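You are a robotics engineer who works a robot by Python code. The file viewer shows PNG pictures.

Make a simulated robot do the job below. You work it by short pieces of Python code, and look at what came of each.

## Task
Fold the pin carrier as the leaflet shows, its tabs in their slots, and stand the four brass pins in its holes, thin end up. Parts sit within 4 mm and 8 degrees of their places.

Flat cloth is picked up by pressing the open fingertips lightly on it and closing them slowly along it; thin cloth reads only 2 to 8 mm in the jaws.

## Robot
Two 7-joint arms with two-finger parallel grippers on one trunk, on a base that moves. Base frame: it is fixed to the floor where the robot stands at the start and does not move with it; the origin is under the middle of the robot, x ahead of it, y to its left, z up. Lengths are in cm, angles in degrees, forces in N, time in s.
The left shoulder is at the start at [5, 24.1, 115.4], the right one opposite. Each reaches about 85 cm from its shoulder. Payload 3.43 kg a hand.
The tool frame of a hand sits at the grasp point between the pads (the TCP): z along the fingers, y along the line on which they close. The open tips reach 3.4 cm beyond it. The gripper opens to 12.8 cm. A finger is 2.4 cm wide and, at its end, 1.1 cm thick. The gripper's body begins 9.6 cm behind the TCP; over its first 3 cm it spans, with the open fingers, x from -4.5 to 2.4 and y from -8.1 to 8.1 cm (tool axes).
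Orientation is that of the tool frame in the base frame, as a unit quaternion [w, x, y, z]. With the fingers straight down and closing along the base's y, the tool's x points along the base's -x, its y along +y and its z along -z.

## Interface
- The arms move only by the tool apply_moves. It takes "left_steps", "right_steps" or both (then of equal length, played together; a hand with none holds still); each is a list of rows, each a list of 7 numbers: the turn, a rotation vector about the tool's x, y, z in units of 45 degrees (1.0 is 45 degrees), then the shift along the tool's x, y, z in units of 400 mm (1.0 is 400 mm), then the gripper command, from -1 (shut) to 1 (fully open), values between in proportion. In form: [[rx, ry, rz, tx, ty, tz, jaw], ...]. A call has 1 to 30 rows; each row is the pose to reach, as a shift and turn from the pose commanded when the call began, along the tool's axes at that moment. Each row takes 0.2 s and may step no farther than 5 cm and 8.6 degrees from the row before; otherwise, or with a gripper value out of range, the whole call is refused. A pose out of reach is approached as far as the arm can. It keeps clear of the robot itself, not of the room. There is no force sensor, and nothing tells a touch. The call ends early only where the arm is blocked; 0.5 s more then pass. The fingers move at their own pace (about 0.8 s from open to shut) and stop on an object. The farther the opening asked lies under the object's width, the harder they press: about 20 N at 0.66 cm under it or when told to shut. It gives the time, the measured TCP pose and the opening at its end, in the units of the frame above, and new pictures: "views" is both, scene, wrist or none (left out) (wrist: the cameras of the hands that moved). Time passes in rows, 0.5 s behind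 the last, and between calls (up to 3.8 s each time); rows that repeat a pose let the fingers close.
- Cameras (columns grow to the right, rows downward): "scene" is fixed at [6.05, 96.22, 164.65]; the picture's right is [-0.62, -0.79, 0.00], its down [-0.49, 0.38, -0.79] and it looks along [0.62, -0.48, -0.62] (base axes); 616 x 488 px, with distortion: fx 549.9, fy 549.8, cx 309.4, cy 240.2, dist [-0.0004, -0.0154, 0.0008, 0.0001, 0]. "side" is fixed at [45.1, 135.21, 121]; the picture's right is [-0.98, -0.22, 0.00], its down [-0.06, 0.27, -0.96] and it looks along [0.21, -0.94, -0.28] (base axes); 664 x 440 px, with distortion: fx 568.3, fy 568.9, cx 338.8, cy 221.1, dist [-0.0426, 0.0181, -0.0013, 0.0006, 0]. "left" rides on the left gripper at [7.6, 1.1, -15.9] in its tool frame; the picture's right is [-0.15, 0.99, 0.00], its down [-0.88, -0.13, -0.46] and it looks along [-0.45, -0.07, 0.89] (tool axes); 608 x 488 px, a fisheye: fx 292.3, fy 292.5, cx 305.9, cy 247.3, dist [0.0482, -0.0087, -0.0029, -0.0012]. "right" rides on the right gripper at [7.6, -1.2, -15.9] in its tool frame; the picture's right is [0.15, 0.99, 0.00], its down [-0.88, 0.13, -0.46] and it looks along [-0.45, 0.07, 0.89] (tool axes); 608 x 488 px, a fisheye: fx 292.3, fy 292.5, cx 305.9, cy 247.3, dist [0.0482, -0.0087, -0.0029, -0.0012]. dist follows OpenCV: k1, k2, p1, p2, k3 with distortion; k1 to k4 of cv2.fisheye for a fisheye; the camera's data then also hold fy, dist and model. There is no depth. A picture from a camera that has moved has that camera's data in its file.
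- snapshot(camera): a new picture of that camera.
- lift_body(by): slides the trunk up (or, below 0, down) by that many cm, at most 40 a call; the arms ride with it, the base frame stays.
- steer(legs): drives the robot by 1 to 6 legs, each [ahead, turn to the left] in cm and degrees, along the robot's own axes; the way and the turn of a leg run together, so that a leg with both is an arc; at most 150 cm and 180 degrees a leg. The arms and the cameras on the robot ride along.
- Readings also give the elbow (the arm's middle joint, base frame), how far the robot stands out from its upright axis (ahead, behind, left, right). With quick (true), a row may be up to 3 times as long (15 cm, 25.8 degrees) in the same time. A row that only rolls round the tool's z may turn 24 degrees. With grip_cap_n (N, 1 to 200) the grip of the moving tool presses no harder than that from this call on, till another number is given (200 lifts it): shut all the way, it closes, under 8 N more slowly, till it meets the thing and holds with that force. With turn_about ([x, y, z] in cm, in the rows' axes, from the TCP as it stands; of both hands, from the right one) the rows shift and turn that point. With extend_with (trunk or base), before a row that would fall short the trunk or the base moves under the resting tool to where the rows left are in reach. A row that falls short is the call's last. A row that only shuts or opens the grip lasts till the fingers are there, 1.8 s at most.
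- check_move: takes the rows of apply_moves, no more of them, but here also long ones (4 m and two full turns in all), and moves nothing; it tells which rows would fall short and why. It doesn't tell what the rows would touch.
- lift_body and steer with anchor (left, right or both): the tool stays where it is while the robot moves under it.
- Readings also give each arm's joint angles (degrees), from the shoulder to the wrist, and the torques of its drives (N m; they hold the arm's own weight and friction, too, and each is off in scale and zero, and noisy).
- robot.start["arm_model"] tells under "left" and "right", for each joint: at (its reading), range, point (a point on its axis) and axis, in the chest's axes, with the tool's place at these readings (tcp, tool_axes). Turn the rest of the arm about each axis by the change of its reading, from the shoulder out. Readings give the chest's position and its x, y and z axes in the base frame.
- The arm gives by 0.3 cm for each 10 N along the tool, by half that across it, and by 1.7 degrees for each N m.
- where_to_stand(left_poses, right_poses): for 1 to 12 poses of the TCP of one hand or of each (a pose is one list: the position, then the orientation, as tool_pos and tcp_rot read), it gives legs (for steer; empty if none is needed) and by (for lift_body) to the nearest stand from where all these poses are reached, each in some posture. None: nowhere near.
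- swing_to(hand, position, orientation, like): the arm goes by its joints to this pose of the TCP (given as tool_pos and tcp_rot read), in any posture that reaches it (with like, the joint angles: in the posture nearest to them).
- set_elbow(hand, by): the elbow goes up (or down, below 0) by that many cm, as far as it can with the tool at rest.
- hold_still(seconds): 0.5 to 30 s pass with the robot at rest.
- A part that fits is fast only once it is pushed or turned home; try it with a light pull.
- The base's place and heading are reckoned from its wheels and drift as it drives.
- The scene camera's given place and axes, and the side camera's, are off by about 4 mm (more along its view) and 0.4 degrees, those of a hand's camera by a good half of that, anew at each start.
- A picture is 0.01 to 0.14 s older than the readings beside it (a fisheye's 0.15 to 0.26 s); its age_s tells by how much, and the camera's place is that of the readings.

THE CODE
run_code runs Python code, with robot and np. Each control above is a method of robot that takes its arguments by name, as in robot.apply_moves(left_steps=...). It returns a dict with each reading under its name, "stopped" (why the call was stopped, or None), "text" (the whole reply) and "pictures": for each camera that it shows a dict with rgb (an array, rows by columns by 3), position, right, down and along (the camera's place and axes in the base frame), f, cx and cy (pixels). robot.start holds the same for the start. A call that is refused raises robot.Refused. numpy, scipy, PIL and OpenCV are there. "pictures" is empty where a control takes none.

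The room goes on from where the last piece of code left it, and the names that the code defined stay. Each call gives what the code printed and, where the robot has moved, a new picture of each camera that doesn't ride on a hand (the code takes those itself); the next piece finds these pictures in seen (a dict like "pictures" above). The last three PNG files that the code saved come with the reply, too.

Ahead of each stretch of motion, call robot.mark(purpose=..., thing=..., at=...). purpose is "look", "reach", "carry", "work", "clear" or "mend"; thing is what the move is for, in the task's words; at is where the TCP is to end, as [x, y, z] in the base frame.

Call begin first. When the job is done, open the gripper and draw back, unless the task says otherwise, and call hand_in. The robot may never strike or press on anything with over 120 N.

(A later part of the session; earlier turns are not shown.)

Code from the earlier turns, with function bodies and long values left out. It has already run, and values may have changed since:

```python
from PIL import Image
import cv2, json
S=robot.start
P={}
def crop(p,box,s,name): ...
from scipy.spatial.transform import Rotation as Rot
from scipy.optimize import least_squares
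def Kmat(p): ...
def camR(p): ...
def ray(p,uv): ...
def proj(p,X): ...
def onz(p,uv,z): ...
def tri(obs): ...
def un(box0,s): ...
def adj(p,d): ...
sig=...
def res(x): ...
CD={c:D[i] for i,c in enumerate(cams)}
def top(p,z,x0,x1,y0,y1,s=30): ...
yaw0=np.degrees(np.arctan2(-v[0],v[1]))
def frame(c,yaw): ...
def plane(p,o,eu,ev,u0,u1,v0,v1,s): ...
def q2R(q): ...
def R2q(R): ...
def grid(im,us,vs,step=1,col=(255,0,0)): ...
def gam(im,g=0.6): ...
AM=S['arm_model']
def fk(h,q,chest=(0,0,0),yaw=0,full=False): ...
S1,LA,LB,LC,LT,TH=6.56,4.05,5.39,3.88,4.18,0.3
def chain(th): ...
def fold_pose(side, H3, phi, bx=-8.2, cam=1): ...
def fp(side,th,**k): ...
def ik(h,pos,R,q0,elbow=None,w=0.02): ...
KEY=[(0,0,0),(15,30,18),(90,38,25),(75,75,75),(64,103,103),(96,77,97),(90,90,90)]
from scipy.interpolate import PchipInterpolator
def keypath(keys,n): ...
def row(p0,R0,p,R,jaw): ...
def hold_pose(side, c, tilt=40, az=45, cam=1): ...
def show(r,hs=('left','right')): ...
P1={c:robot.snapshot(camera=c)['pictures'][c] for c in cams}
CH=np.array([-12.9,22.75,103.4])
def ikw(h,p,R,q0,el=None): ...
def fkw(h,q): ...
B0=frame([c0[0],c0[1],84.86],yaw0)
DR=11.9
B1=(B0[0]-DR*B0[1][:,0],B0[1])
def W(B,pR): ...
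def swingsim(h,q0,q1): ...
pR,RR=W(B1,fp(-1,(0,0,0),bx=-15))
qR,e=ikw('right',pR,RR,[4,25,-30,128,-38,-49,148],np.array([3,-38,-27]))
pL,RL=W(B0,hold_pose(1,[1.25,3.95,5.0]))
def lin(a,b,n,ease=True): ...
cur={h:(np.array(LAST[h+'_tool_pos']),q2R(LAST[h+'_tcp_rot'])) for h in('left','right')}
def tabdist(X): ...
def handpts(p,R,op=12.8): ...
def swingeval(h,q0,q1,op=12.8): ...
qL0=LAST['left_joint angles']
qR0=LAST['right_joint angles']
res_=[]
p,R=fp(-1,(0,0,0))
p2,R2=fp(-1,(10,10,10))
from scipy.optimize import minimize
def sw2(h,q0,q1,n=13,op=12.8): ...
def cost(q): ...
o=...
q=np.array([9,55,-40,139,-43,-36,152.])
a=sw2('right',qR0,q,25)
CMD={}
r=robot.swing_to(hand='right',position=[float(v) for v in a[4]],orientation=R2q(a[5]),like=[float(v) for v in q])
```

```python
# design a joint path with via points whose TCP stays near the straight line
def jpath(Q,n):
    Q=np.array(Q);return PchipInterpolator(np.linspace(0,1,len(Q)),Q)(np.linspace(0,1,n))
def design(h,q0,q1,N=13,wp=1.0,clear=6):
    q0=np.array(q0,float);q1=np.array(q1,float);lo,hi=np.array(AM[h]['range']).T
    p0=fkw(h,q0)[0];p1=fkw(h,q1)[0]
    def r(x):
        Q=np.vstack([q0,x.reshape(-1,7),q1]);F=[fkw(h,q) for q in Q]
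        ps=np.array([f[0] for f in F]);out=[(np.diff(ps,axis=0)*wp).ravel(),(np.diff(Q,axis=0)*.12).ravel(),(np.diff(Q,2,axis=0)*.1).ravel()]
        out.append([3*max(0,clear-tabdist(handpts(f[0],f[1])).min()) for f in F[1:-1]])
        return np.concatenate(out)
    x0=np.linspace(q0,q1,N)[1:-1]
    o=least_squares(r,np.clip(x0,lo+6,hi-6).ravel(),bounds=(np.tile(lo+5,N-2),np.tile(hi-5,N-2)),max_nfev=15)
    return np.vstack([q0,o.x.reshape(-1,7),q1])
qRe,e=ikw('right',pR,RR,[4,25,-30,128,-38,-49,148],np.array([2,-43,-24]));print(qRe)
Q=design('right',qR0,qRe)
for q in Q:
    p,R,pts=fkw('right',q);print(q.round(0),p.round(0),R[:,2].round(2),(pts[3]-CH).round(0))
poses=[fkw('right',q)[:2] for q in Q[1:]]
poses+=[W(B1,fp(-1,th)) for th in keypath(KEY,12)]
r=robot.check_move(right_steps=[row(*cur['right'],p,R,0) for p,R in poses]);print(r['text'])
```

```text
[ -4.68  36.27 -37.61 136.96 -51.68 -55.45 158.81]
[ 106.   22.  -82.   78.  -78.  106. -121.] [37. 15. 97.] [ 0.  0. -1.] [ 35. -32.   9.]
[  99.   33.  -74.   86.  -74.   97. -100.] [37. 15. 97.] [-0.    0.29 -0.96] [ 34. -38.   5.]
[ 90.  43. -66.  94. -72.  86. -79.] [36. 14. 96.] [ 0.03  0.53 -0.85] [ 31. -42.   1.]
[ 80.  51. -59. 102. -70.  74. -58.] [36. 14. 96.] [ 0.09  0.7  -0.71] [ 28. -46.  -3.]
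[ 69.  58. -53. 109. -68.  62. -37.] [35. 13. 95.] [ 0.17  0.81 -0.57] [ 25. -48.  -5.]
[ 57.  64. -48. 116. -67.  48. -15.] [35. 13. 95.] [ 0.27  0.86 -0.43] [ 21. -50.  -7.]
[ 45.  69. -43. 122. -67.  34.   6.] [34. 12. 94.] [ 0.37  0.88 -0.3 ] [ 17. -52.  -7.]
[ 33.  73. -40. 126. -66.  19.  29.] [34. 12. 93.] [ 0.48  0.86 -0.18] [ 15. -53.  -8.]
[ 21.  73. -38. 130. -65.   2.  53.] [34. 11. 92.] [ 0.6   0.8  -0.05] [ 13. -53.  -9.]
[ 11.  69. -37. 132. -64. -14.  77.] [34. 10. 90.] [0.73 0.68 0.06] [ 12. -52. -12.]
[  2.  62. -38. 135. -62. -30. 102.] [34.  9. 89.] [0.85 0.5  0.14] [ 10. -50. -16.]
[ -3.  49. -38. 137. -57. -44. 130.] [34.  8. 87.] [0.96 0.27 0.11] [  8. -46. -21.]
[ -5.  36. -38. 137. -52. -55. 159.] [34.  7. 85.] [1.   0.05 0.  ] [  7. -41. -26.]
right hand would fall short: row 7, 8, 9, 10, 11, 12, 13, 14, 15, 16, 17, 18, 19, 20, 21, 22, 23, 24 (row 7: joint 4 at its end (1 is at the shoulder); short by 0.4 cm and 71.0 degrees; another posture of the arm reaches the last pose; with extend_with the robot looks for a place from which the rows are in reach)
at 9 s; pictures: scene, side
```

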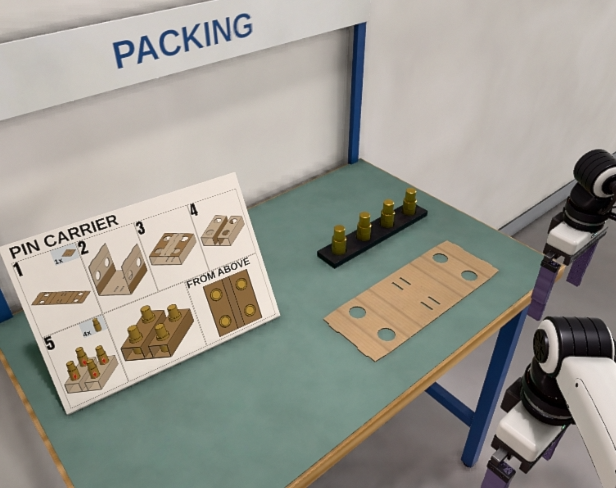

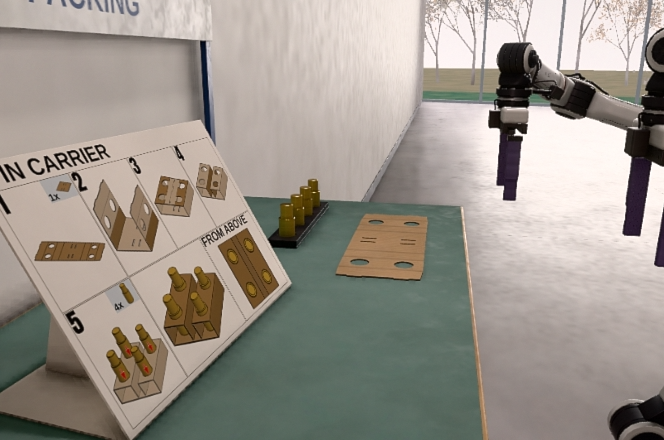

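```python
def rows_of(start,poses,jaws):
    out=[];prev=np.zeros(3)
    jaws=np.broadcast_to(jaws,(len(poses),))
    for (p,R),j in zip(poses,jaws):
        rv=Rot.from_matrix(start[1].T@R).as_rotvec();n=np.linalg.norm(rv)
        c=[rv] if n<1e-6 else [rv*(1+2*np.pi*k/n) for k in(-1,0,1)]
        rv=min(c,key=lambda v:np.linalg.norm(v-prev));prev=rv
        out.append([float(a) for a in np.r_[np.degrees(rv)/45,start[1].T@(p-start[0])/40,j]])
    return out
rows=rows_of(cur['right'],poses,0);print((np.array(rows)[:,:3]*45).round(0))
r=robot.check_move(right_steps=rows);print(r['text'])
```

```text
[[ -17.    3.   22.]
 [ -31.   10.   45.]
 [ -43.   21.   68.]
 [ -51.   35.   90.]
 [ -57.   53.  111.]
 [ -59.   76.  129.]
 [ -54.  109.  145.]
 [ -40.  151.  149.]
 [  -9.  203.  129.]
 [  49.  246.   61.]
 [ 119.  223.  -60.]
 [ 139.  139. -138.]
 [ 139.  139. -138.]
 [  91.  228.  -91.]
 [  31.  266.  -31.]
 [ -51.  258.   52.]
 [-107.  209.  107.]
 [-125.  177.  125.]
 [-142.  120.  142.]
 [-144.   63.  144.]
 [-133.   15.  133.]
 [-127.   -0.  127.]
 [-127.   -1.  127.]
 [-127.   -0.  127.]]
right hand would fall short: row 19, 20, 21, 22, 23, 24 (row 19: joint 5, 7 at its end (1 is at the shoulder); short by 0.3 cm and 12.0 degrees; another posture of the arm reaches the last pose; with extend_with the robot looks for a place from which the rows are in reach)
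at 9 s; pictures: scene, side
```

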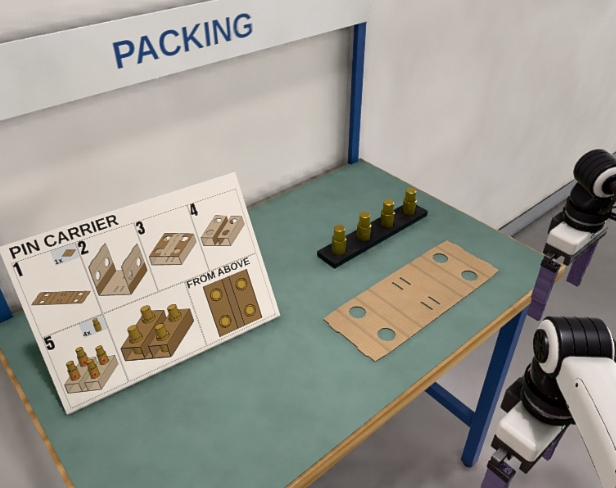

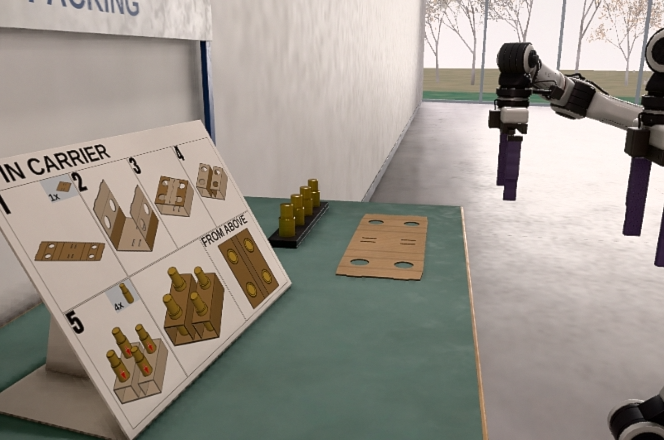

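```python
done=False
for q in (Q[10],(Q[9]+Q[10])/2,Q[9]):
    a=sw2('right',qR0,q,25); print(q.round(0),a[:5])
    if a[0]<19 and a[2]>3.5:
        try:
            robot.mark(purpose='reach',thing="pin carrier's right end flap",at=[float(v) for v in a[4]])
            r=robot.swing_to(hand='right',position=[float(v) for v in a[4]],orientation=R2q(a[5]),like=[float(v) for v in q]); show(r)
            CMD['right']=(a[4],a[5]);LAST=r;done=True;break
        except robot.Refused as e: print('refused',e)
```

```text
[  2.  62. -38. 135. -62. -30. 102.] (np.float64(16.206898046064214), np.float64(1.2207750659939904), np.float64(2.398162550832567), np.float64(36.2675357162195), array([33.82,  9.18, 88.83]))
[  6.  66. -38. 134. -63. -22.  89.] (np.float64(14.454593731210105), np.float64(2.0207924337275784), np.float64(1.7687902099650423), np.float64(31.424822291337314), array([34.06, 10.  , 89.68]))
[ 11.  69. -37. 132. -64. -14.  77.] (np.float64(12.68743217094896), np.float64(2.4384281047678087), np.float64(1.036259432405021), np.float64(27.351484488143793), array([34.22, 10.29, 90.16]))
at 9 s; pictures: none, as the robot has not moved
```

```python
cands=[]
for qq in (Q[9],(Q[9]+Q[10])/2,Q[10]):
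    p,R,pts=fkw('right',qq)
    for d in ([-2,0,3],[-3,2,3],[-2,2,5],[-4,4,3]):
        q,e=ikw('right',p+d,R,qq,pts[3]-CH+np.array(d)*.3)
        a=sw2('right',qR0,q,21); cands.append((q,a)); print(q.round(0),round(e,2),np.round(a[:4],1),a[4])
```

```text
[  7.  74. -32. 139. -51. -17.  68.] 0.0 [12.2  3.5  3.9 27.5] [32.22 10.29 93.16]
[ 15.  72. -41. 142. -44. -21.  58.] 0.0 [13.   3.1  5.9 29.6] [31.22 12.29 93.16]
[ 20.  72. -41. 142. -32. -20.  51.] 0.0 [13.1  3.6  8.4 31.2] [32.22 12.29 95.16]
[ 21.  69. -49. 144. -39. -26.  50.] 0.0 [13.1  3.   7.4 32.2] [30.22 14.29 93.16]
[  4.  70. -34. 141. -53. -25.  83.] 0.0 [14.   3.5  3.9 31.8] [32.06 10.   92.68]
[ 11.  68. -42. 143. -49. -29.  75.] 0.0 [14.9  3.4  5.3 33.8] [31.06 12.   92.68]
[ 15.  68. -40. 143. -39. -29.  69.] 0.0 [14.9  3.8  7.4 35.1] [32.06 12.   94.68]
[ 16.  64. -50. 144. -47. -33.  70.] 0.16 [15.2  3.4  6.2 36.1] [30.17 14.01 92.6 ]
[  1.  66. -36. 142. -55. -34.  97.] 0.0 [15.7  3.1  4.1 36.7] [31.82  9.18 91.83]
[  7.  63. -44. 144. -53. -38.  91.] 0.0 [17.   3.2  5.  38.7] [30.82 11.18 91.83]
[ 10.  63. -41. 144. -45. -37.  86.] 0.31 [16.7  3.5  6.5 39.7] [32.03 11.18 93.68]
[ 11.  60. -51. 144. -53. -41.  87.] 0.46 [17.5  3.3  5.3 40.7] [30.09 13.22 91.57]
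at 9 s; pictures: none, as the robot has not moved
```

```python
for i in (6,2,5):
    q,a=cands[i]
    try:
        robot.mark(purpose='reach',thing="pin carrier's right end flap",at=[float(v) for v in a[4]])
        r=robot.swing_to(hand='right',position=[float(v) for v in a[4]],orientation=R2q(a[5]),like=[float(v) for v in q]); show(r)
        CMD['right']=(a[4],a[5]);LAST=r;print(i,a[4],np.round(R2q(a[5]),3));break
    except robot.Refused as e: print('refused',e)
```

```text
t 14.0 stopped None base [-12.86, 22.71, 3.1] chest [-13.03, 22.74, 103.48]
  left [19.84, 52.18, 98.41] [0.0, -0.026, 1.0, 0.0] open 12.77 q [-13.7, 129.3, 35.2, 118.3, -48.9, 85.3, -136.3] tau [6.3, 6.73, 4.67, -3.15, -0.13, 0.01, 0.04] el [-3.98, 70.73, 123.1]
  right [32.19, 11.94, 94.59] [0.742, -0.344, 0.57, 0.081] open 12.78 q [42.4, 73.8, -71.2, 142.8, -49.4, -36.5, 85.1] tau [9.56, 7.59, 6.43, 5.09, -0.78, -0.14, 0.14] el [2.21, -30.03, 96.49]
6 [32.06 12.   94.68] [ 0.74 -0.34  0.57  0.08]
at 14 s; pictures: scene, side
```

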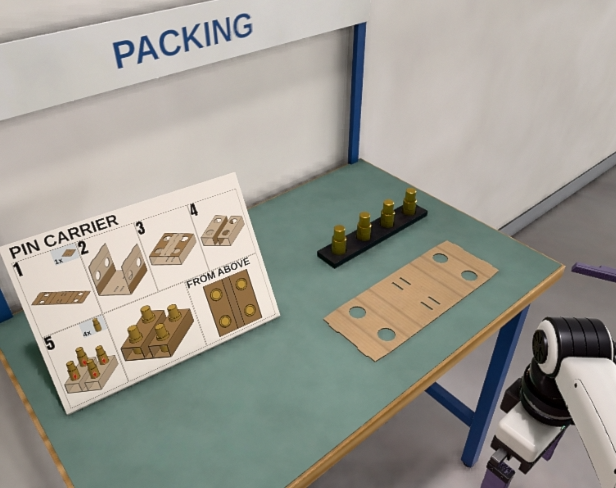

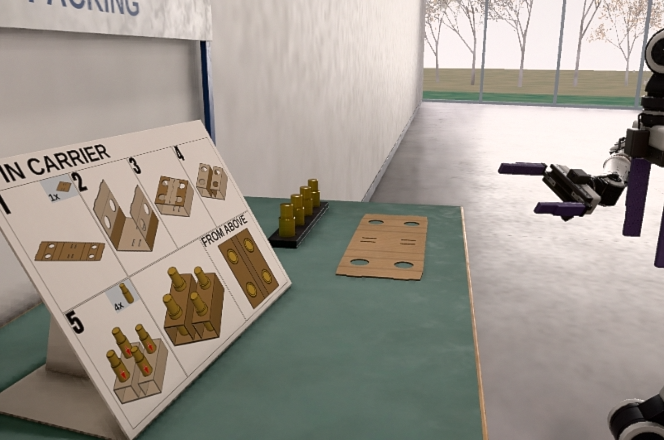

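```python
PR0=robot.snapshot(camera='right')['pictures']['right']; RD0=LAST; CMD0=dict(CMD)
poses=lin(CMD['right'],(pR,RR),8)+[W(B1,fp(-1,th)) for th in keypath(KEY,20)]
r=robot.check_move(right_steps=rows_of(CMD['right'],poses,0));print(r['text'])
tg=np.array([42,42,105.]); q,e=ikw('left',tg,RL,[90,35,-80,95,-100,60,0],np.array([22,45,0]))
print(q,sw2('left',qL0,q,25)[:4])
robot.mark(purpose='reach',thing="pin carrier's base",at=[42,42,105])
r=robot.swing_to(hand='left',position=[42,42,105],orientation=R2q(RL),like=[float(v) for v in q]); show(r)
CMD['left']=(tg,RL)
LAST=r
PL0=robot.snapshot(camera='left')['pictures']['left']; RD1=r
Image.fromarray(np.hstack([PL0['rgb'],PR0['rgb']])).save('c.png')
```

```text
every row is in reach
[ 95.4   45.73 -60.44  93.33 -86.95  83.16   4.73] (np.float64(13.81852982613727), np.float64(0.1523952946178042), np.float64(12.144022550333995), np.float64(44.93629403682444))
t 18.3 stopped None base [-12.86, 22.71, 3.1] chest [-12.92, 22.67, 103.34]
  left [41.92, 42.04, 105.06] [0.123, 0.877, -0.337, 0.319] open 12.77 q [96.7, 46.2, -62.2, 93.3, -86.0, 82.3, 4.6] tau [11.42, 0.76, 6.66, 0.18, -0.13, -0.78, 0.01] el [11.98, 69.59, 106.91]
  right [32.17, 12.0, 94.72] [0.742, -0.345, 0.569, 0.081] open 12.78 q [45.4, 74.1, -74.0, 143.1, -49.1, -37.1, 85.4] tau [8.48, 5.33, 6.16, 5.0, -0.97, -0.23, 0.17] el [2.63, -29.76, 96.43]
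at 18 s; pictures: scene, side, c.png
```

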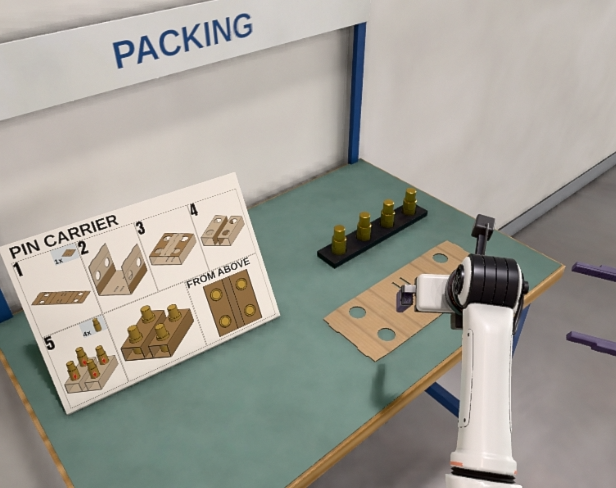

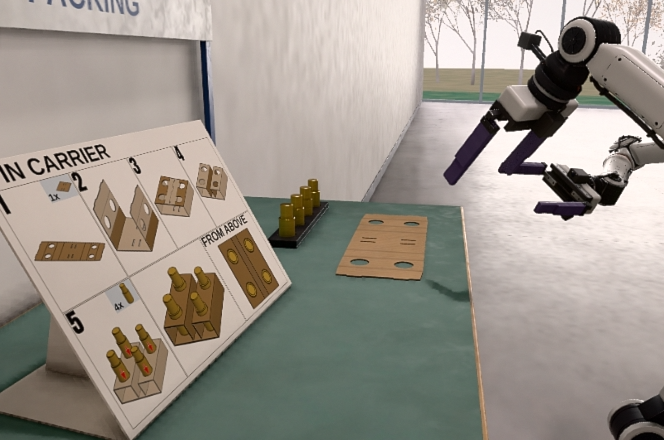

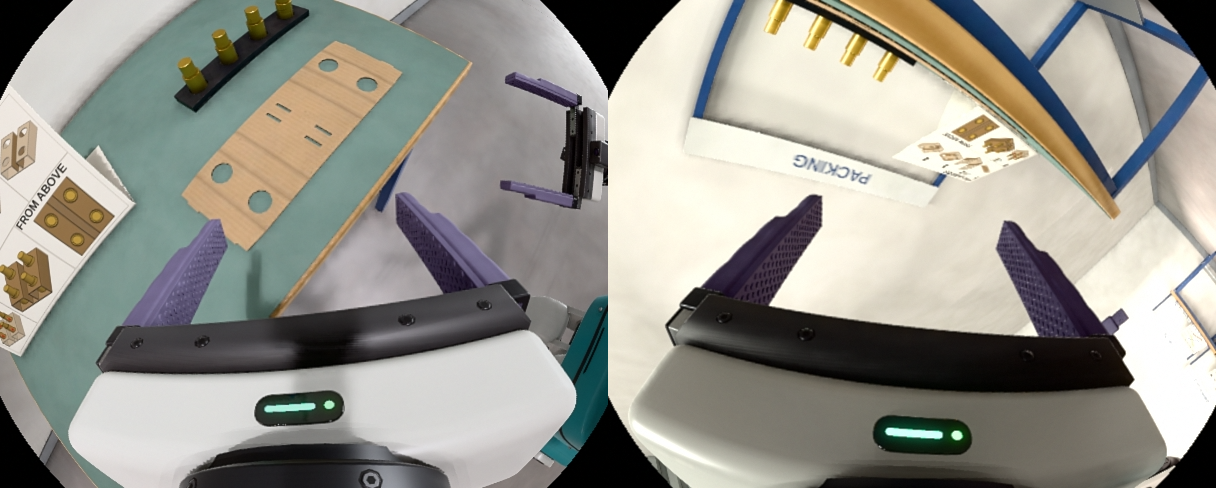

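```python
from scipy.ndimage import map_coordinates, gaussian_filter
def panel_map(side,th,k):
    # returns function (bx, s along panel, n offset along inner normal) -> blank-frame point
    H1,H2,H3,T,u=chain(th); f=np.radians(np.cumsum(th))[k]; o=[H1,H2,H3][k]
    uu=np.array([np.cos(f),np.sin(f)]);nn=np.array([-np.sin(f),np.cos(f)])
    def g(bx,s,n):
        bx,s,n=np.broadcast_arrays(np.array(bx,float),s,n)
        return np.stack([bx,side*(o[0]+s*uu[0]+n*nn[0]),o[1]+s*uu[1]+n*nn[1]],-1)
    return g
HR=1.68;SW=0.45
def model_lines(thR=(0,0,0),thL=(0,0,0),both=False):
    L=[]
    for n in ([TH/2,-TH/2] if both else [TH/2]):
        for bx in(-7.5,7.5): L.append(np.array([[bx,-S1,n],[bx,S1,n]]))
        for side,th in((-1,thR),(1,thL)):
            gA,gB,gC=[panel_map(side,th,k) for k in range(3)]
            L.append(gA([7.5,7.5,-7.5,-7.5,7.5],[0,LA,LA,0,0],n)); L.append(gB([7.5,7.5,-7.5,-7.5],[0,LB,LB,0],n))
            L.append(gC([7.5,7.2,5.45,5.3,2.7,2.55,-2.55,-2.7,-5.3,-5.45,-7.2,-7.5],[0,LC,LC,LT,LT,LC,LC,LT,LT,LC,LC,0],n))
            a=np.linspace(0,2*np.pi,25)
            for bx in(-4,4): L.append(gB(bx+HR*np.cos(a),2.72+HR*np.sin(a),n))
    for side in(-1,1):
        for bx in(-4,4): L.append(np.array([[bx+i*1.55,side*1.22+j*SW/2,TH/2] for i,j in((1,1),(1,-1),(-1,-1),(-1,1),(1,1))]))
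    return L
def overlay(p,lines,box,s,B=None,col=(255,0,0),g=1.0,base=None):
    if base is None:
        im=np.array(Image.fromarray(gam(p['rgb'],g)).crop(box).resize((int((box[2]-box[0])*s),int((box[3]-box[1])*s)),Image.LANCZOS))
    else: im=base
    for l in lines:
        l=np.array(l,float); pts=np.vstack([np.linspace(l[i],l[i+1],max(2,int(np.linalg.norm(l[i+1]-l[i])*2))) for i in range(len(l)-1)])
        if B is not None: pts=B[0]+pts@B[1].T
        uv=(proj(p,pts)-box[:2]+.5)*s-.5
        cv2.polylines(im,[np.round(np.clip(uv,-5000,5000)*16).astype(np.int32)],False,col,1,cv2.LINE_AA,4)
    return im
Image.fromarray(overlay(adj(PL0,CD['left']),model_lines(),(160,20,420,260),5,B0)).save('a.png')
# nominal mounts
def mount_from(p,rd,h):
    R=q2R(rd[h+'_tcp_rot']);return R.T@(p['position']-rd[h+'_tool_pos']),camR(p)@R
for p,rd,h in((P['left'],S,'left'),(PL0,RD1,'left'),(P['right'],S,'right'),(PR0,RD0,'right')):
    m=mount_from(p,rd,h);print(h,m[0],np.round(m[1],4).ravel().tolist())
for p,h,c in((PL0,'left',CMD['left']),(PR0,'right',CMD['right'])):
    print(h,c[1].T@(p['position']-c[0]),np.round(camR(p)@c[1],4).ravel().tolist())
print(robot.snapshot(camera='left')['pictures']['left']['position'],PL0['position'],robot.snapshot(camera='right')['pictures']['right']['position'],PR0['position'])
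```

```text
left [  7.63   1.33 -15.87] [-0.1473, 0.9891, 0.0019, -0.8804, -0.1302, -0.456, -0.4508, -0.0688, 0.89]
left [  7.52   1.05 -15.81] [-0.1441, 0.9896, 0.0006, -0.8813, -0.1281, -0.4549, -0.4502, -0.066, 0.8905]
right [  7.74  -1.02 -15.94] [0.148, 0.989, -0.0017, -0.88, 0.131, -0.4564, -0.4512, 0.069, 0.8897]
right [  7.63  -1.03 -15.92] [0.146, 0.9894, 0.0023, -0.8804, 0.131, -0.4557, -0.4512, 0.0645, 0.8902]
left [  7.49   1.05 -15.91] [-0.1452, 0.9894, -0.0014, -0.8811, -0.13, -0.4547, -0.4502, -0.0648, 0.8906]
right [  7.79  -1.1  -15.86] [0.1438, 0.9897, 0.0015, -0.8804, 0.1285, -0.4564, -0.4519, 0.0643, 0.8898]
[ 37.96  44.22 122.  ] [ 37.96  44.22 122.  ] [22.55 -0.43 86.38] [22.72 -0.5  86.33]
at 18 s; pictures: a.png
```

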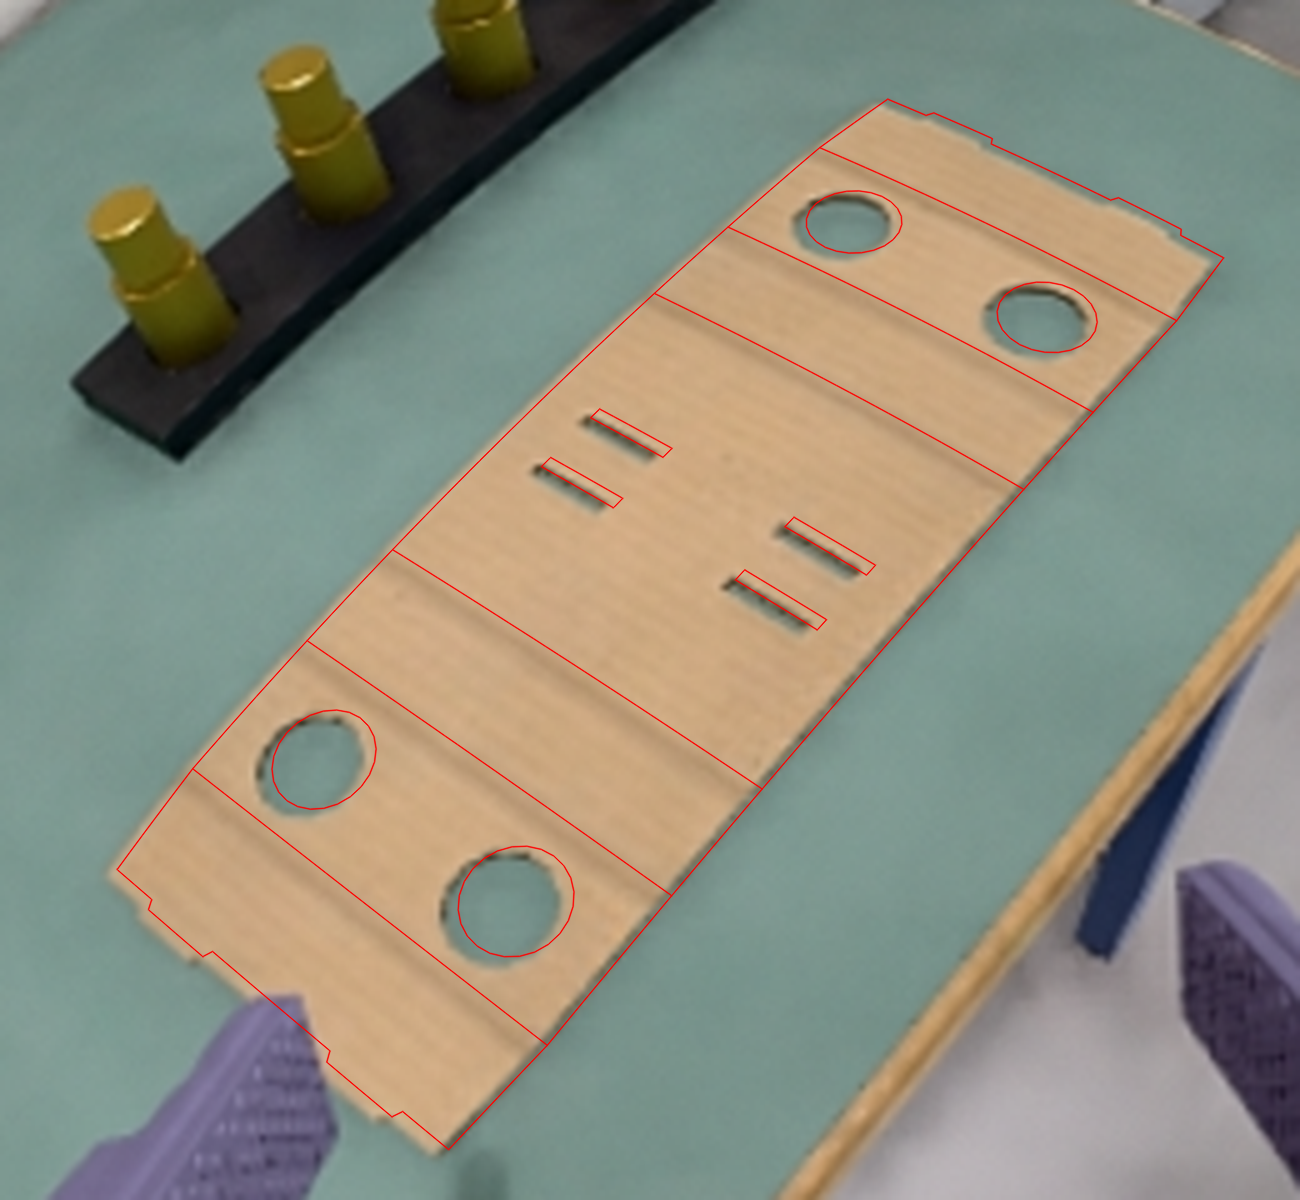

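```python
def nominal(h):
    sy=1 if h=='left' else -1
    al=np.array([-0.4508,-0.0665*sy,0.8902]);al/=np.linalg.norm(al)
    ri=np.array([-0.146*sy,0.9893,0]);ri-=al*(al@ri);ri/=np.linalg.norm(ri)
    return np.array([7.62,1.13*sy,-15.89]),np.array([ri,np.cross(al,ri),al])
MD={'left':np.zeros(6),'right':np.zeros(6)}
def hcam(p,h,pose,md=None):
    t,A=nominal(h);q=dict(p);q['position']=t;q['right'],q['down'],q['along']=A
    q=adj(q,MD[h] if md is None else md)
    A=camR(q)@pose[1].T;q['position']=pose[0]+pose[1]@q['position'];q['right'],q['down'],q['along']=A
    return q
I3=(np.zeros(3),np.eye(3))
def finger_lines(op):
    L=[]
    for s in(-1,1):
        y0=s*op/2;y1=s*(op/2+1.1)
        L.append([[1.2,y0,-7],[1.2,y0,3.4],[-1.2,y0,3.4],[-1.2,y0,-7]]);L.append([[1.2,y0,3.4],[1.2,y1,3.4],[1.2,y1,-1]])
    return L
ims=[]
for h,p in(('left',P1['left']),('right',PR0)):
    q=hcam(p,h,I3)
    ims.append(np.hstack([overlay(q,finger_lines(12.78),b,7,g=.7) for b in((150,180,250,280),(370,180,470,280))]))
Image.fromarray(np.vstack(ims)).save('a.png')
ims=[]
for h,p in(('left',P1['left']),('right',PR0)):
    q=hcam(p,h,I3)
    ims.append(np.hstack([overlay(q,[],b,7,g=.7) for b in((150,180,250,280),(370,180,470,280))]))
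Image.fromarray(np.vstack(ims)).save('b.png')
```

```text
at 18 s; pictures: a.png, b.png
```

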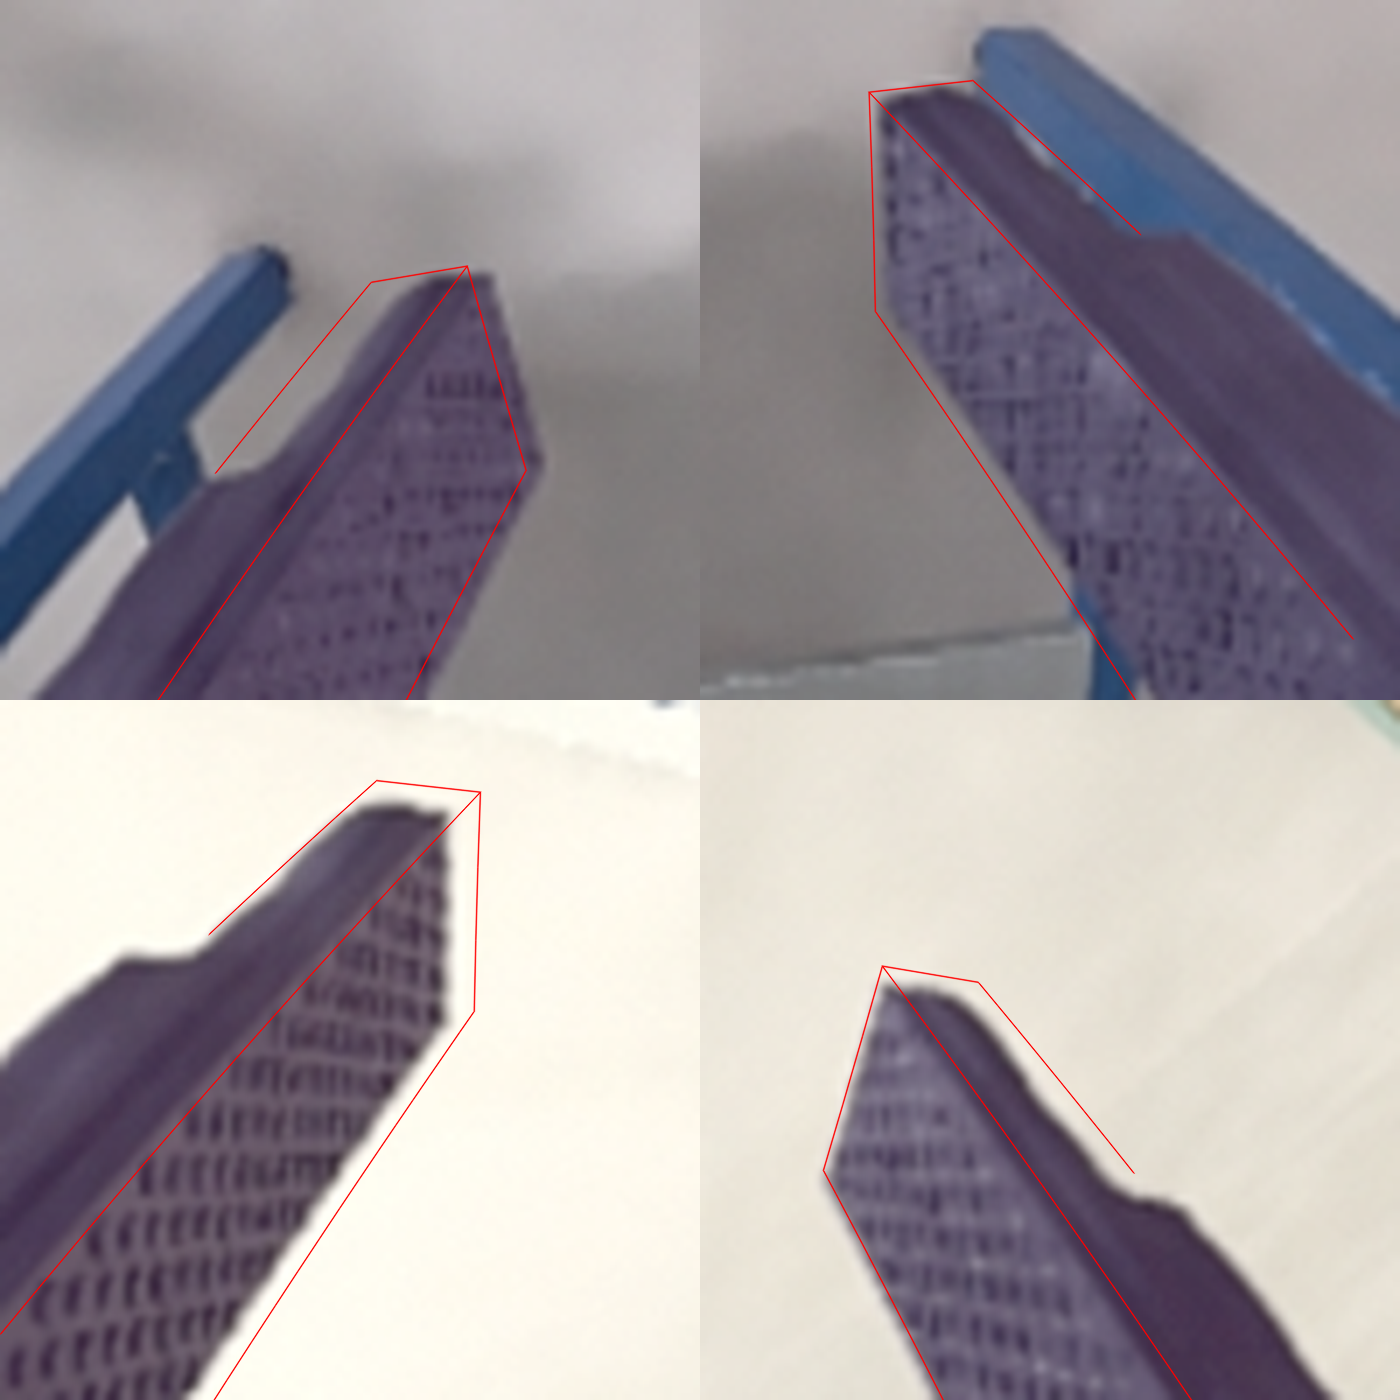

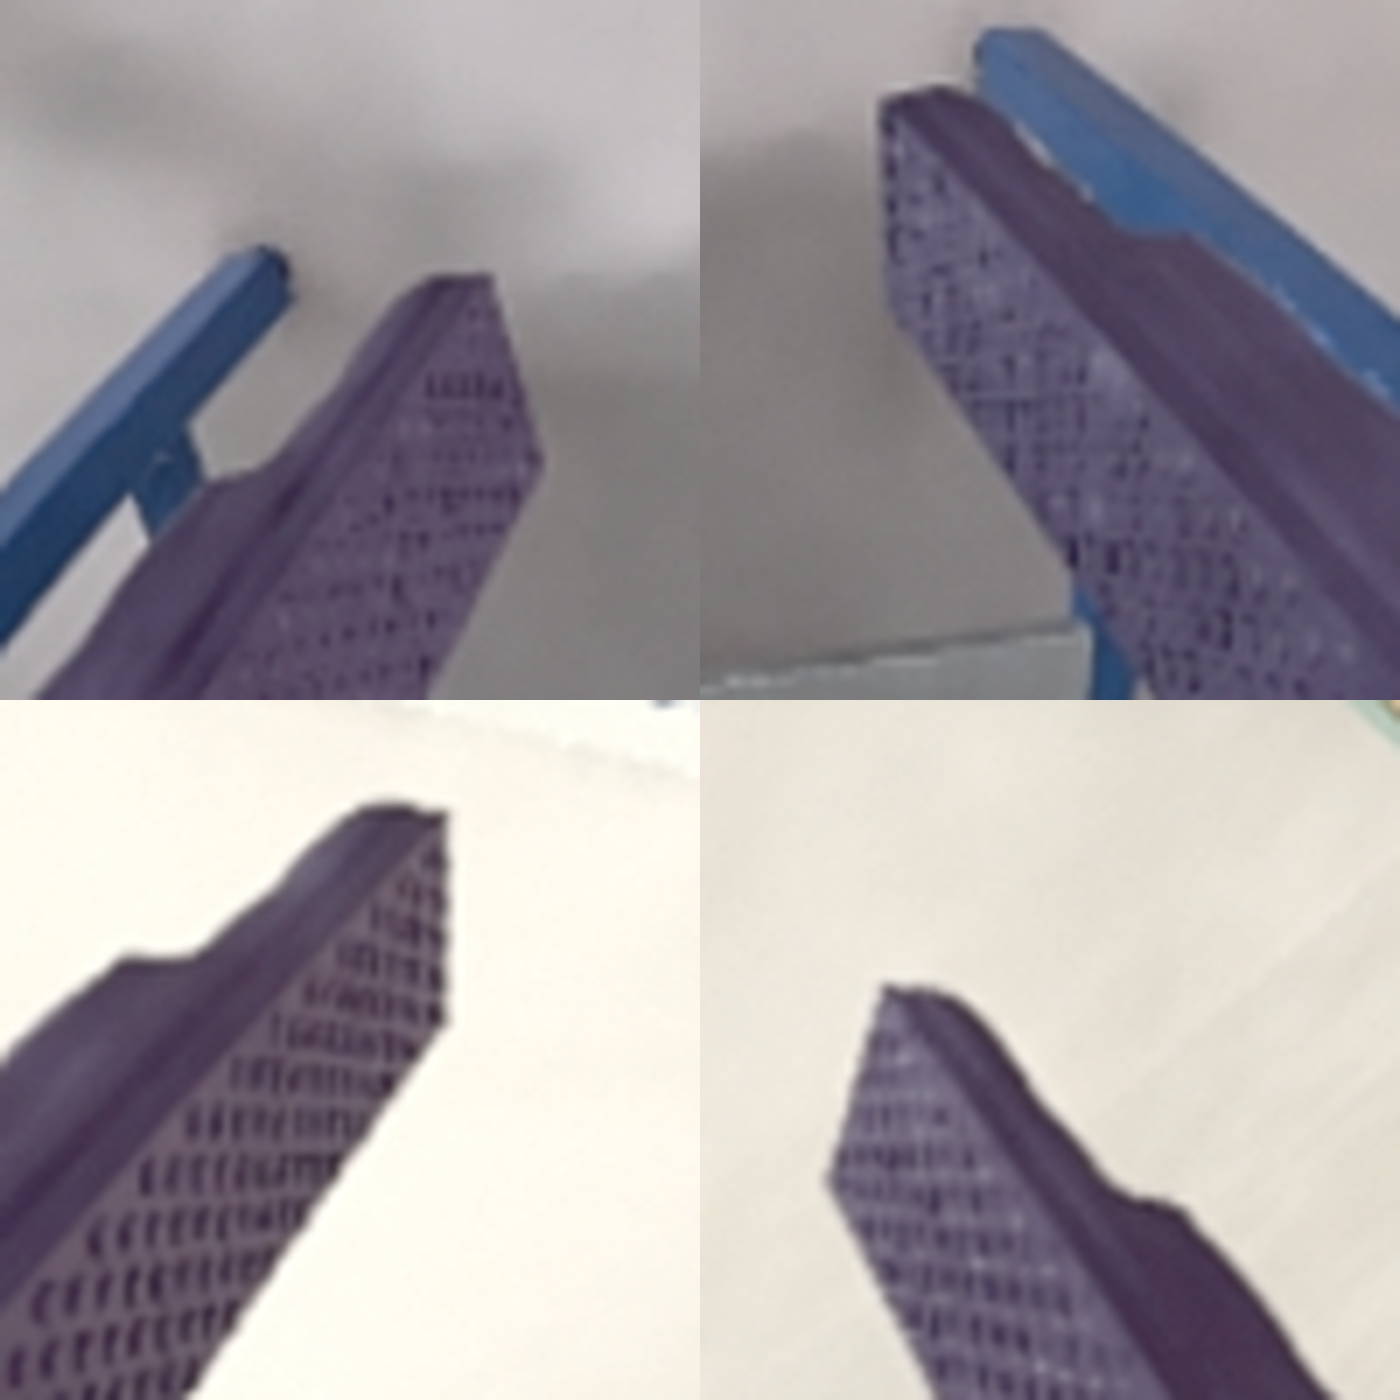

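```python
def edge_samples(wings=(-1,1)):
    E=[]  # x,y,mx,my,kind
    for bx in(-7.5,7.5):
        for y in np.arange(-15.5,15.6,1.):
            if abs(y)<6.3 or np.sign(y) in wings:E.append((bx,y,np.sign(bx),0,0))
    for side in wings:
        for x in np.r_[np.arange(-2,2.1,1),-6.4,6.4]: E.append((x,side*(16+LC),0,side,1))
        for x in (-4.8,-4,-3.2,3.2,4,4.8): E.append((x,side*(16+LT),0,side,2))
        for bx in(-4,4):
            for a in np.arange(0,6.28,np.pi/8): E.append((bx+HR*np.cos(a),side*13.32+HR*np.sin(a),-np.cos(a),-np.sin(a),3))
    for side in(-1,1):
        for bx in(-4,4):
            for x in(-1,-.5,0,.5,1):
                for j in(-1,1):E.append((bx+x,side*1.22+j*SW/2,0,-j,4))
    return np.array(E,float)
def find_edges(p,B,E,win=3.0,mask=None):
    img=np.asarray(p['rgb']).astype(float);ch=img[...,0];rb=img[...,0]-img[...,2]
    X=np.c_[E[:,:2],np.full(len(E),TH/2)];T=np.c_[-E[:,3],E[:,2],np.zeros(len(E))];M=np.c_[E[:,2:4],np.zeros(len(E))]
    f=lambda Y:proj(p,B[0]+Y@B[1].T)
    uv=f(X);t=f(X+.05*T)-uv;t/=np.linalg.norm(t,axis=1)[:,None];n=np.c_[-t[:,1],t[:,0]];n*=np.sign(np.sum(n*(f(X+.05*M)-uv),1))[:,None]
    out=[];s=np.arange(-win-1,win+1.01,.1)
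    for i in range(len(E)):
        if not(6<uv[i,0]<img.shape[1]-6 and 6<uv[i,1]<img.shape[0]-6):continue
        if mask is not None and mask[int(uv[i,1]),int(uv[i,0])]:continue
        pr=np.mean([map_coordinates(ch,(uv[i]+s[:,None]*n[i]+k*t[i]).T[::-1],order=1) for k in(-1,-.5,0,.5,1)],0)
        d=np.gradient(gaussian_filter(pr,5),s);d[:10]=0;d[-10:]=0;k=np.argmin(d)
        if d[k]>-12 or k<=10 or k>=len(s)-11:continue
        inside=uv[i]+(s[k]-2.5)*n[i]
        if map_coordinates(rb,inside[::-1,None],order=1)[0]<35:continue
        out.append(np.r_[E[i],uv[i]+s[k]*n[i],n[i]])
    return np.array(out)
def hand_mask(p,h,op):
    q=hcam(p,h,I3);m=np.zeros(np.asarray(p['rgb']).shape[:2],np.uint8)
    for s in(-1,1):
        for z in np.arange(-9,3.5,1.):
            pts=np.array([[x,s*y,zz] for x in(-1.2,1.2) for y in(op/2,op/2+1.6) for zz in(z-.6,min(z+.6,3.4))])
            cv2.fillConvexPoly(m,cv2.convexHull(proj(q,pts).astype(np.int32)),1)
    e=proj(q,np.array([[2.4,y,-9.6] for y in np.linspace(-8.3,8.3,20)]))
    cv2.fillPoly(m,[np.vstack([e,[[608,e[-1,1]],[608,488],[0,488],[0,e[0,1]]]]).astype(np.int32)],1)
    return cv2.dilate(m,np.ones((11,11),np.uint8))
def Bof(v): return frame(v[:3],v[3])
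def eres(q,B,O,dims=np.zeros(5)):
    X=np.c_[O[:,:2]+O[:,2:4]*dims[O[:,4].astype(int)][:,None],np.full(len(O),TH/2)]
    return np.sum((proj(q,B[0]+X@B[1].T)-O[:,5:7])*O[:,7:9],1)
def grab(q,v,E,mask=None,wins=(5,2.5,1.5)):
    # local 6-dof refinement only to find the edges
    v=np.array(v,float);d=np.zeros(6)
    for w in wins:
        O=find_edges(adj(q,d),Bof(v),E if w<3 else E[E[:,4]!=4],w,mask)
        o=least_squares(lambda d:np.r_[eres(adj(q,d),Bof(v),O),d*.3],d,loss='soft_l1',f_scale=.4);d=o.x
    e=eres(adj(q,d),Bof(v),O)
    return O[np.abs(e)<1.2],d,np.std(e)
vB=np.r_[B0[0],yaw0]
poseS={h:(np.array(S[h+'_tool_pos']),Rot.from_euler('y',180,degrees=True).as_matrix()) for h in('left','right')}
poseS['left']=(np.array([34.22,27.76,110.42]),poseS['left'][1]);poseS['right']=(np.array([49.73,-10.28,109.2]),poseS['right'][1])
VIEWS=[]
def addview(p,h,pose,key,v,op,E=None,sg=1.):
    q=hcam(p,h,pose);O,d,s=grab(q,v,edge_samples() if E is None else E,hand_mask(p,h,op));print(h,key,len(O),d,round(s,2))
    VIEWS.append(dict(p=p,h=h,pose=pose,key=key,O=O,sg=sg))
addview(P['left'],'left',poseS['left'],'true',vB,12.8,sg=1.5)
addview(P['right'],'right',poseS['right'],'true',vB,12.8,sg=1.5)
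addview(PL0,'left',CMD['left'],'b0',vB+[0.1,.45,0,0],12.8)
FIX=[]
for c in('scene','side'):
    O,d,s=grab(adj(P[c],CD[c]),vB,edge_samples(),wins=(2.5,1.5));print(c,len(O),d,s);FIX.append((c,O))
a=un((150,180),7);b=un((370,180),7)
FO={'left':np.array([a(492,274),a(543,463),b(180,101),b(188,308)]),'right':np.array([a(447,112),a(447,323),b(186,287),b(128,479)])}
ims=[]
SB={'left':[(137,343),(201,342),(407,320),(484,305)],'right':[(116,318),(198,334),(419,357),(487,356)]}
for h in SB:
    ims.append(np.hstack([overlay(P1[h],[],(u-15,v-15,u+15,v+15),10,g=.45) for u,v in SB[h]]))
Image.fromarray(np.vstack(ims)).save('a.png')
```

```text
left true 89 [ 0.1   0.26 -0.36 -0.22  0.24  0.11] 0.18
right true 145 [ 0.13 -0.12  0.54  0.08  0.02  0.03] 0.15
left b0 188 [-0.05  0.3  -0.35  0.02  0.08  0.13] 0.18
scene 194 [-0.12  0.26 -0.09 -0.09 -0.05  0.16] 0.13037257552283787
side 193 [-0.    0.14 -0.19 -0.05 -0.    0.18] 0.29584941313816443
at 18 s; pictures: a.png
```

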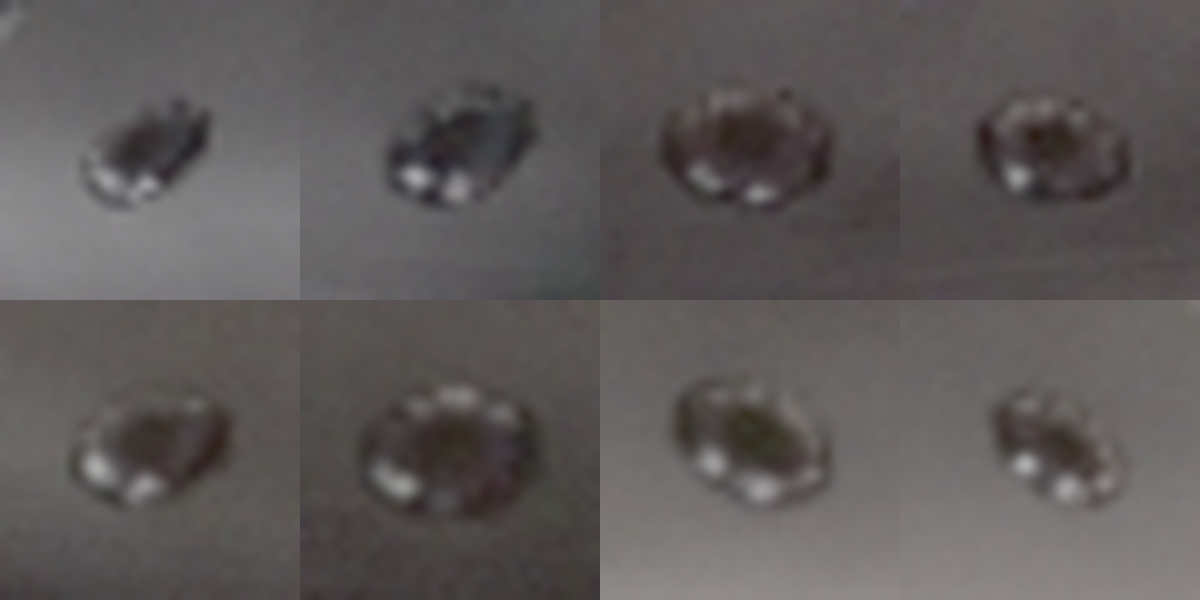

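```python
cen={'left':[(146,153),(161,147),(147,148),(154,148)],'right':[(152,149),(151,152),(152,143),(160,148)]}
SO={h:np.array([un((u-15,v-15),10)(*c) for (u,v),c in zip(SB[h],cen[h])]) for h in SB}
def pert(pose,d): return pose[0]+d[:3],Rot.from_rotvec(np.radians(d[3:])).as_matrix()@pose[1]
KEYS={'true':vB.copy(),'b0':vB+[0.1,.45,0,0]}
def solve(verbose=True):
    keys=list(KEYS)
    def unpack(x):
        i=0;o={}
        for n,l in(('left',6),('right',6),('scene',6),('side',6),('fin',3),('scr',4),('z',1),('dims',5),('k',3*len(keys)),('v',6*len(VIEWS))): o[n]=x[i:i+l];i+=l
        return o
    def res(x):
        o=unpack(x);r=[]
        Bs={k:frame([o['k'][3*i],o['k'][3*i+1],o['z'][0]],o['k'][3*i+2]) for i,k in enumerate(keys)}
        for h in('left','right'):
            q=hcam(P[h],h,I3,o[h]);hw,zt,hy=o['fin'];sx,sz,y1,y2=o['scr']
            r.append(((proj(q,[[hw,-hy,zt],[-hw,-hy,zt],[hw,hy,zt],[-hw,hy,zt]])-FO[h])/.35).ravel())
            r.append(((proj(q,[[sx,-y2,sz],[sx,-y1,sz],[sx,y1,sz],[sx,y2,sz]])-SO[h])/.35).ravel())
            r.append(o[h]/[.2,.2,.3,.25,.25,.25])
        r.append((o['fin']-[1.18,3.37,6.39])/[.05,.06,.03]);r.append((o['scr']-[2.4,-10.5,3,5])/[.3,2,3,3]);r.append(o['dims']/.1)
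        for c,O in FIX:
            r.append(eres(adj(P[c],o[c]),Bs['true'],O,o['dims'])/1.0);r.append(o[c]/sig[c])
        for i,V in enumerate(VIEWS):
            d=o['v'][6*i:6*i+6]
            r.append(eres(hcam(V['p'],V['h'],pert(V['pose'],d),o[V['h']]),Bs[V['key']],V['O'],o['dims'])/.6)
            r.append(d/np.array([.05,.05,.05,.1,.1,.1])/V['sg'])
        return np.concatenate(r)
    x0=np.r_[MD['left'],MD['right'],CD['scene'],CD['side'],1.18,3.37,6.39,2.4,-10.5,3,5,KEYS['true'][2],np.zeros(5),np.concatenate([KEYS[k][[0,1,3]] for k in keys]),np.zeros(6*len(VIEWS))]
    s=least_squares(res,x0,max_nfev=15);o=unpack(s.x);sd_=unpack(np.sqrt(np.diag(np.linalg.inv(s.jac.T@s.jac))))
    for h in MD: MD[h]=o[h].copy()
    for c in('scene','side'):CD[c]=o[c].copy()
    for i,k in enumerate(keys): KEYS[k]=np.array([o['k'][3*i],o['k'][3*i+1],o['z'][0],o['k'][3*i+2]])
    if verbose:
        print('cost',s.cost)
        for n in o:
            if n=='v':print(n,o[n].reshape(-1,6))
            else: print(n,o[n],'+-',sd_[n])
    return o
o=solve()
```

```text
cost 31.48926254681784
left [-0.18  0.02 -0.24  0.01  0.03 -0.07] +- [0.03 0.04 0.1  0.09 0.08 0.06]
right [ 0.19 -0.19  0.45  0.04  0.18 -0.13] +- [0.03 0.04 0.09 0.11 0.09 0.06]
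scene [-0.14 -0.15 -0.19 -0.46  0.11  0.08] +- [0.24 0.25 0.26 0.13 0.12 0.14]
side [-0.07  0.19  0.15  0.13  0.09  0.12] +- [0.23 0.19 0.31 0.09 0.11 0.19]
fin [1.13 3.35 6.4 ] +- [0.01 0.06 0.03]
scr [  2.24 -10.32   2.9    5.29] +- [0.11 0.13 0.06 0.1 ]
z [84.86] +- [0.11]
dims [-0.02 -0.05 -0.05 -0.05 -0.03] +- [0.01 0.03 0.03 0.01 0.01]
k [59.98 26.1   2.93 60.31 26.47  2.85] +- [0.09 0.08 0.1  0.08 0.08 0.13]
v [[-0.    0.    0.03 -0.04 -0.04  0.03]
 [-0.01 -0.01 -0.02  0.    0.    0.03]
 [-0.    0.   -0.01 -0.    0.    0.  ]]
at 18 s; pictures: none, as the robot has not moved
```

```python
JAW={'left':1.,'right':1.}
def jw(op): return float(np.clip(op/6.39-1,-1,1))
LOG=[]
def go(left=None,right=None,jl=None,jr=None,check=True,**kw):
    global LAST
    H={h:v for h,v in(('left',left),('right',right)) if v is not None};J={'left':jl,'right':jr}
    n=max(len(v) for v in H.values())
    for h in H:
        H[h]=list(H[h])+[H[h][-1]]*(n-len(H[h]))
        j=JAW[h] if J[h] is None else J[h]
        J[h]=np.full(n,j) if np.isscalar(j) else np.r_[j,[j[-1]]*(n-len(j))]
    nc=int(np.ceil(n/30));cuts=np.linspace(0,n,nc+1).round().astype(int)
    for a,b in zip(cuts[:-1],cuts[1:]):
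        args={h+'_steps':rows_of(CMD[h],H[h][a:b],J[h][a:b]) for h in H}
        if check:
            c=robot.check_move(**args)
            if 'every row is in reach' not in c['text']: print('CHECK:',c['text']);raise RuntimeError('not in reach')
        r=robot.apply_moves(**args,**kw);LAST=r
        for h in H: CMD[h]=H[h][b-1];JAW[h]=float(J[h][b-1])
        LOG.append((dict(CMD),r))
        if r['stopped']: print('STOPPED',r['stopped'],r['text']);raise RuntimeError('stopped')
    return r
def err(r=None,hs=('left','right')):
    r=r or LAST
    for h in hs:
        print(h,'cmd',CMD[h][0],'err',np.array(r[h+'_tool_pos'])-CMD[h][0],'rot',np.degrees(Rot.from_matrix(q2R(r[h+'_tcp_rot'])@CMD[h][1].T).as_rotvec()),'open',r[h+'_opening'],'\n    q',r[h+'_joint angles'],'tau',r[h+'_joint torques'],'chest z',r['chest position'][2])
def snap(h): return robot.snapshot(camera=h)['pictures'][h]
B0=Bof(KEYS['b0']);B1=(B0[0]-DR*B0[1][:,0],B0[1])
HC=[1.25,3.95]
hovL=W(B0,hold_pose(1,HC+[2.0]));preR=W(B1,fp(-1,(0,0,0),bx=-14.5))
n=13
pl=lin(CMD['left'],hovL,n);pr=lin(CMD['right'],preR,n)
print(min(tabdist(handpts(p,R,12.8-(12.8-2.6)*min(1,(i+1)/6))).min() for i,(p,R) in enumerate(pr)),min(tabdist(handpts(p,R,4)).min() for p,R in pl))
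robot.mark(purpose='reach',thing="pin carrier's base and right end flap",at=[float(v) for v in hovL[0]])
r=go(pl,pr,jl=np.linspace(1,jw(3.9),9)[1:],jr=np.linspace(1,jw(2.6),7)[1:]);err()
PL1,PR1=snap('left'),snap('right');C1=dict(CMD)
Image.fromarray(np.hstack([overlay(hcam(PL1,'left',CMD['left']),model_lines(),(0,0,608,488),1.3,B0),overlay(hcam(PR1,'right',CMD['right']),model_lines(),(0,0,608,488),1.3,B0)])).save('c.png')
```

```text
6.799999999999994 2.15
Traceback (most recent call last):
  File "code25", line 36, in <module>
    r=go(pl,pr,jl=np.linspace(1,jw(3.9),9)[1:],jr=np.linspace(1,jw(2.6),7)[1:]);err()
  File "code25", line 19, in go
    r=robot.apply_moves(**args,**kw);LAST=r
Refused: row 4 steps farther than a row can; nothing moved
at 18 s; pictures: scene, side
```

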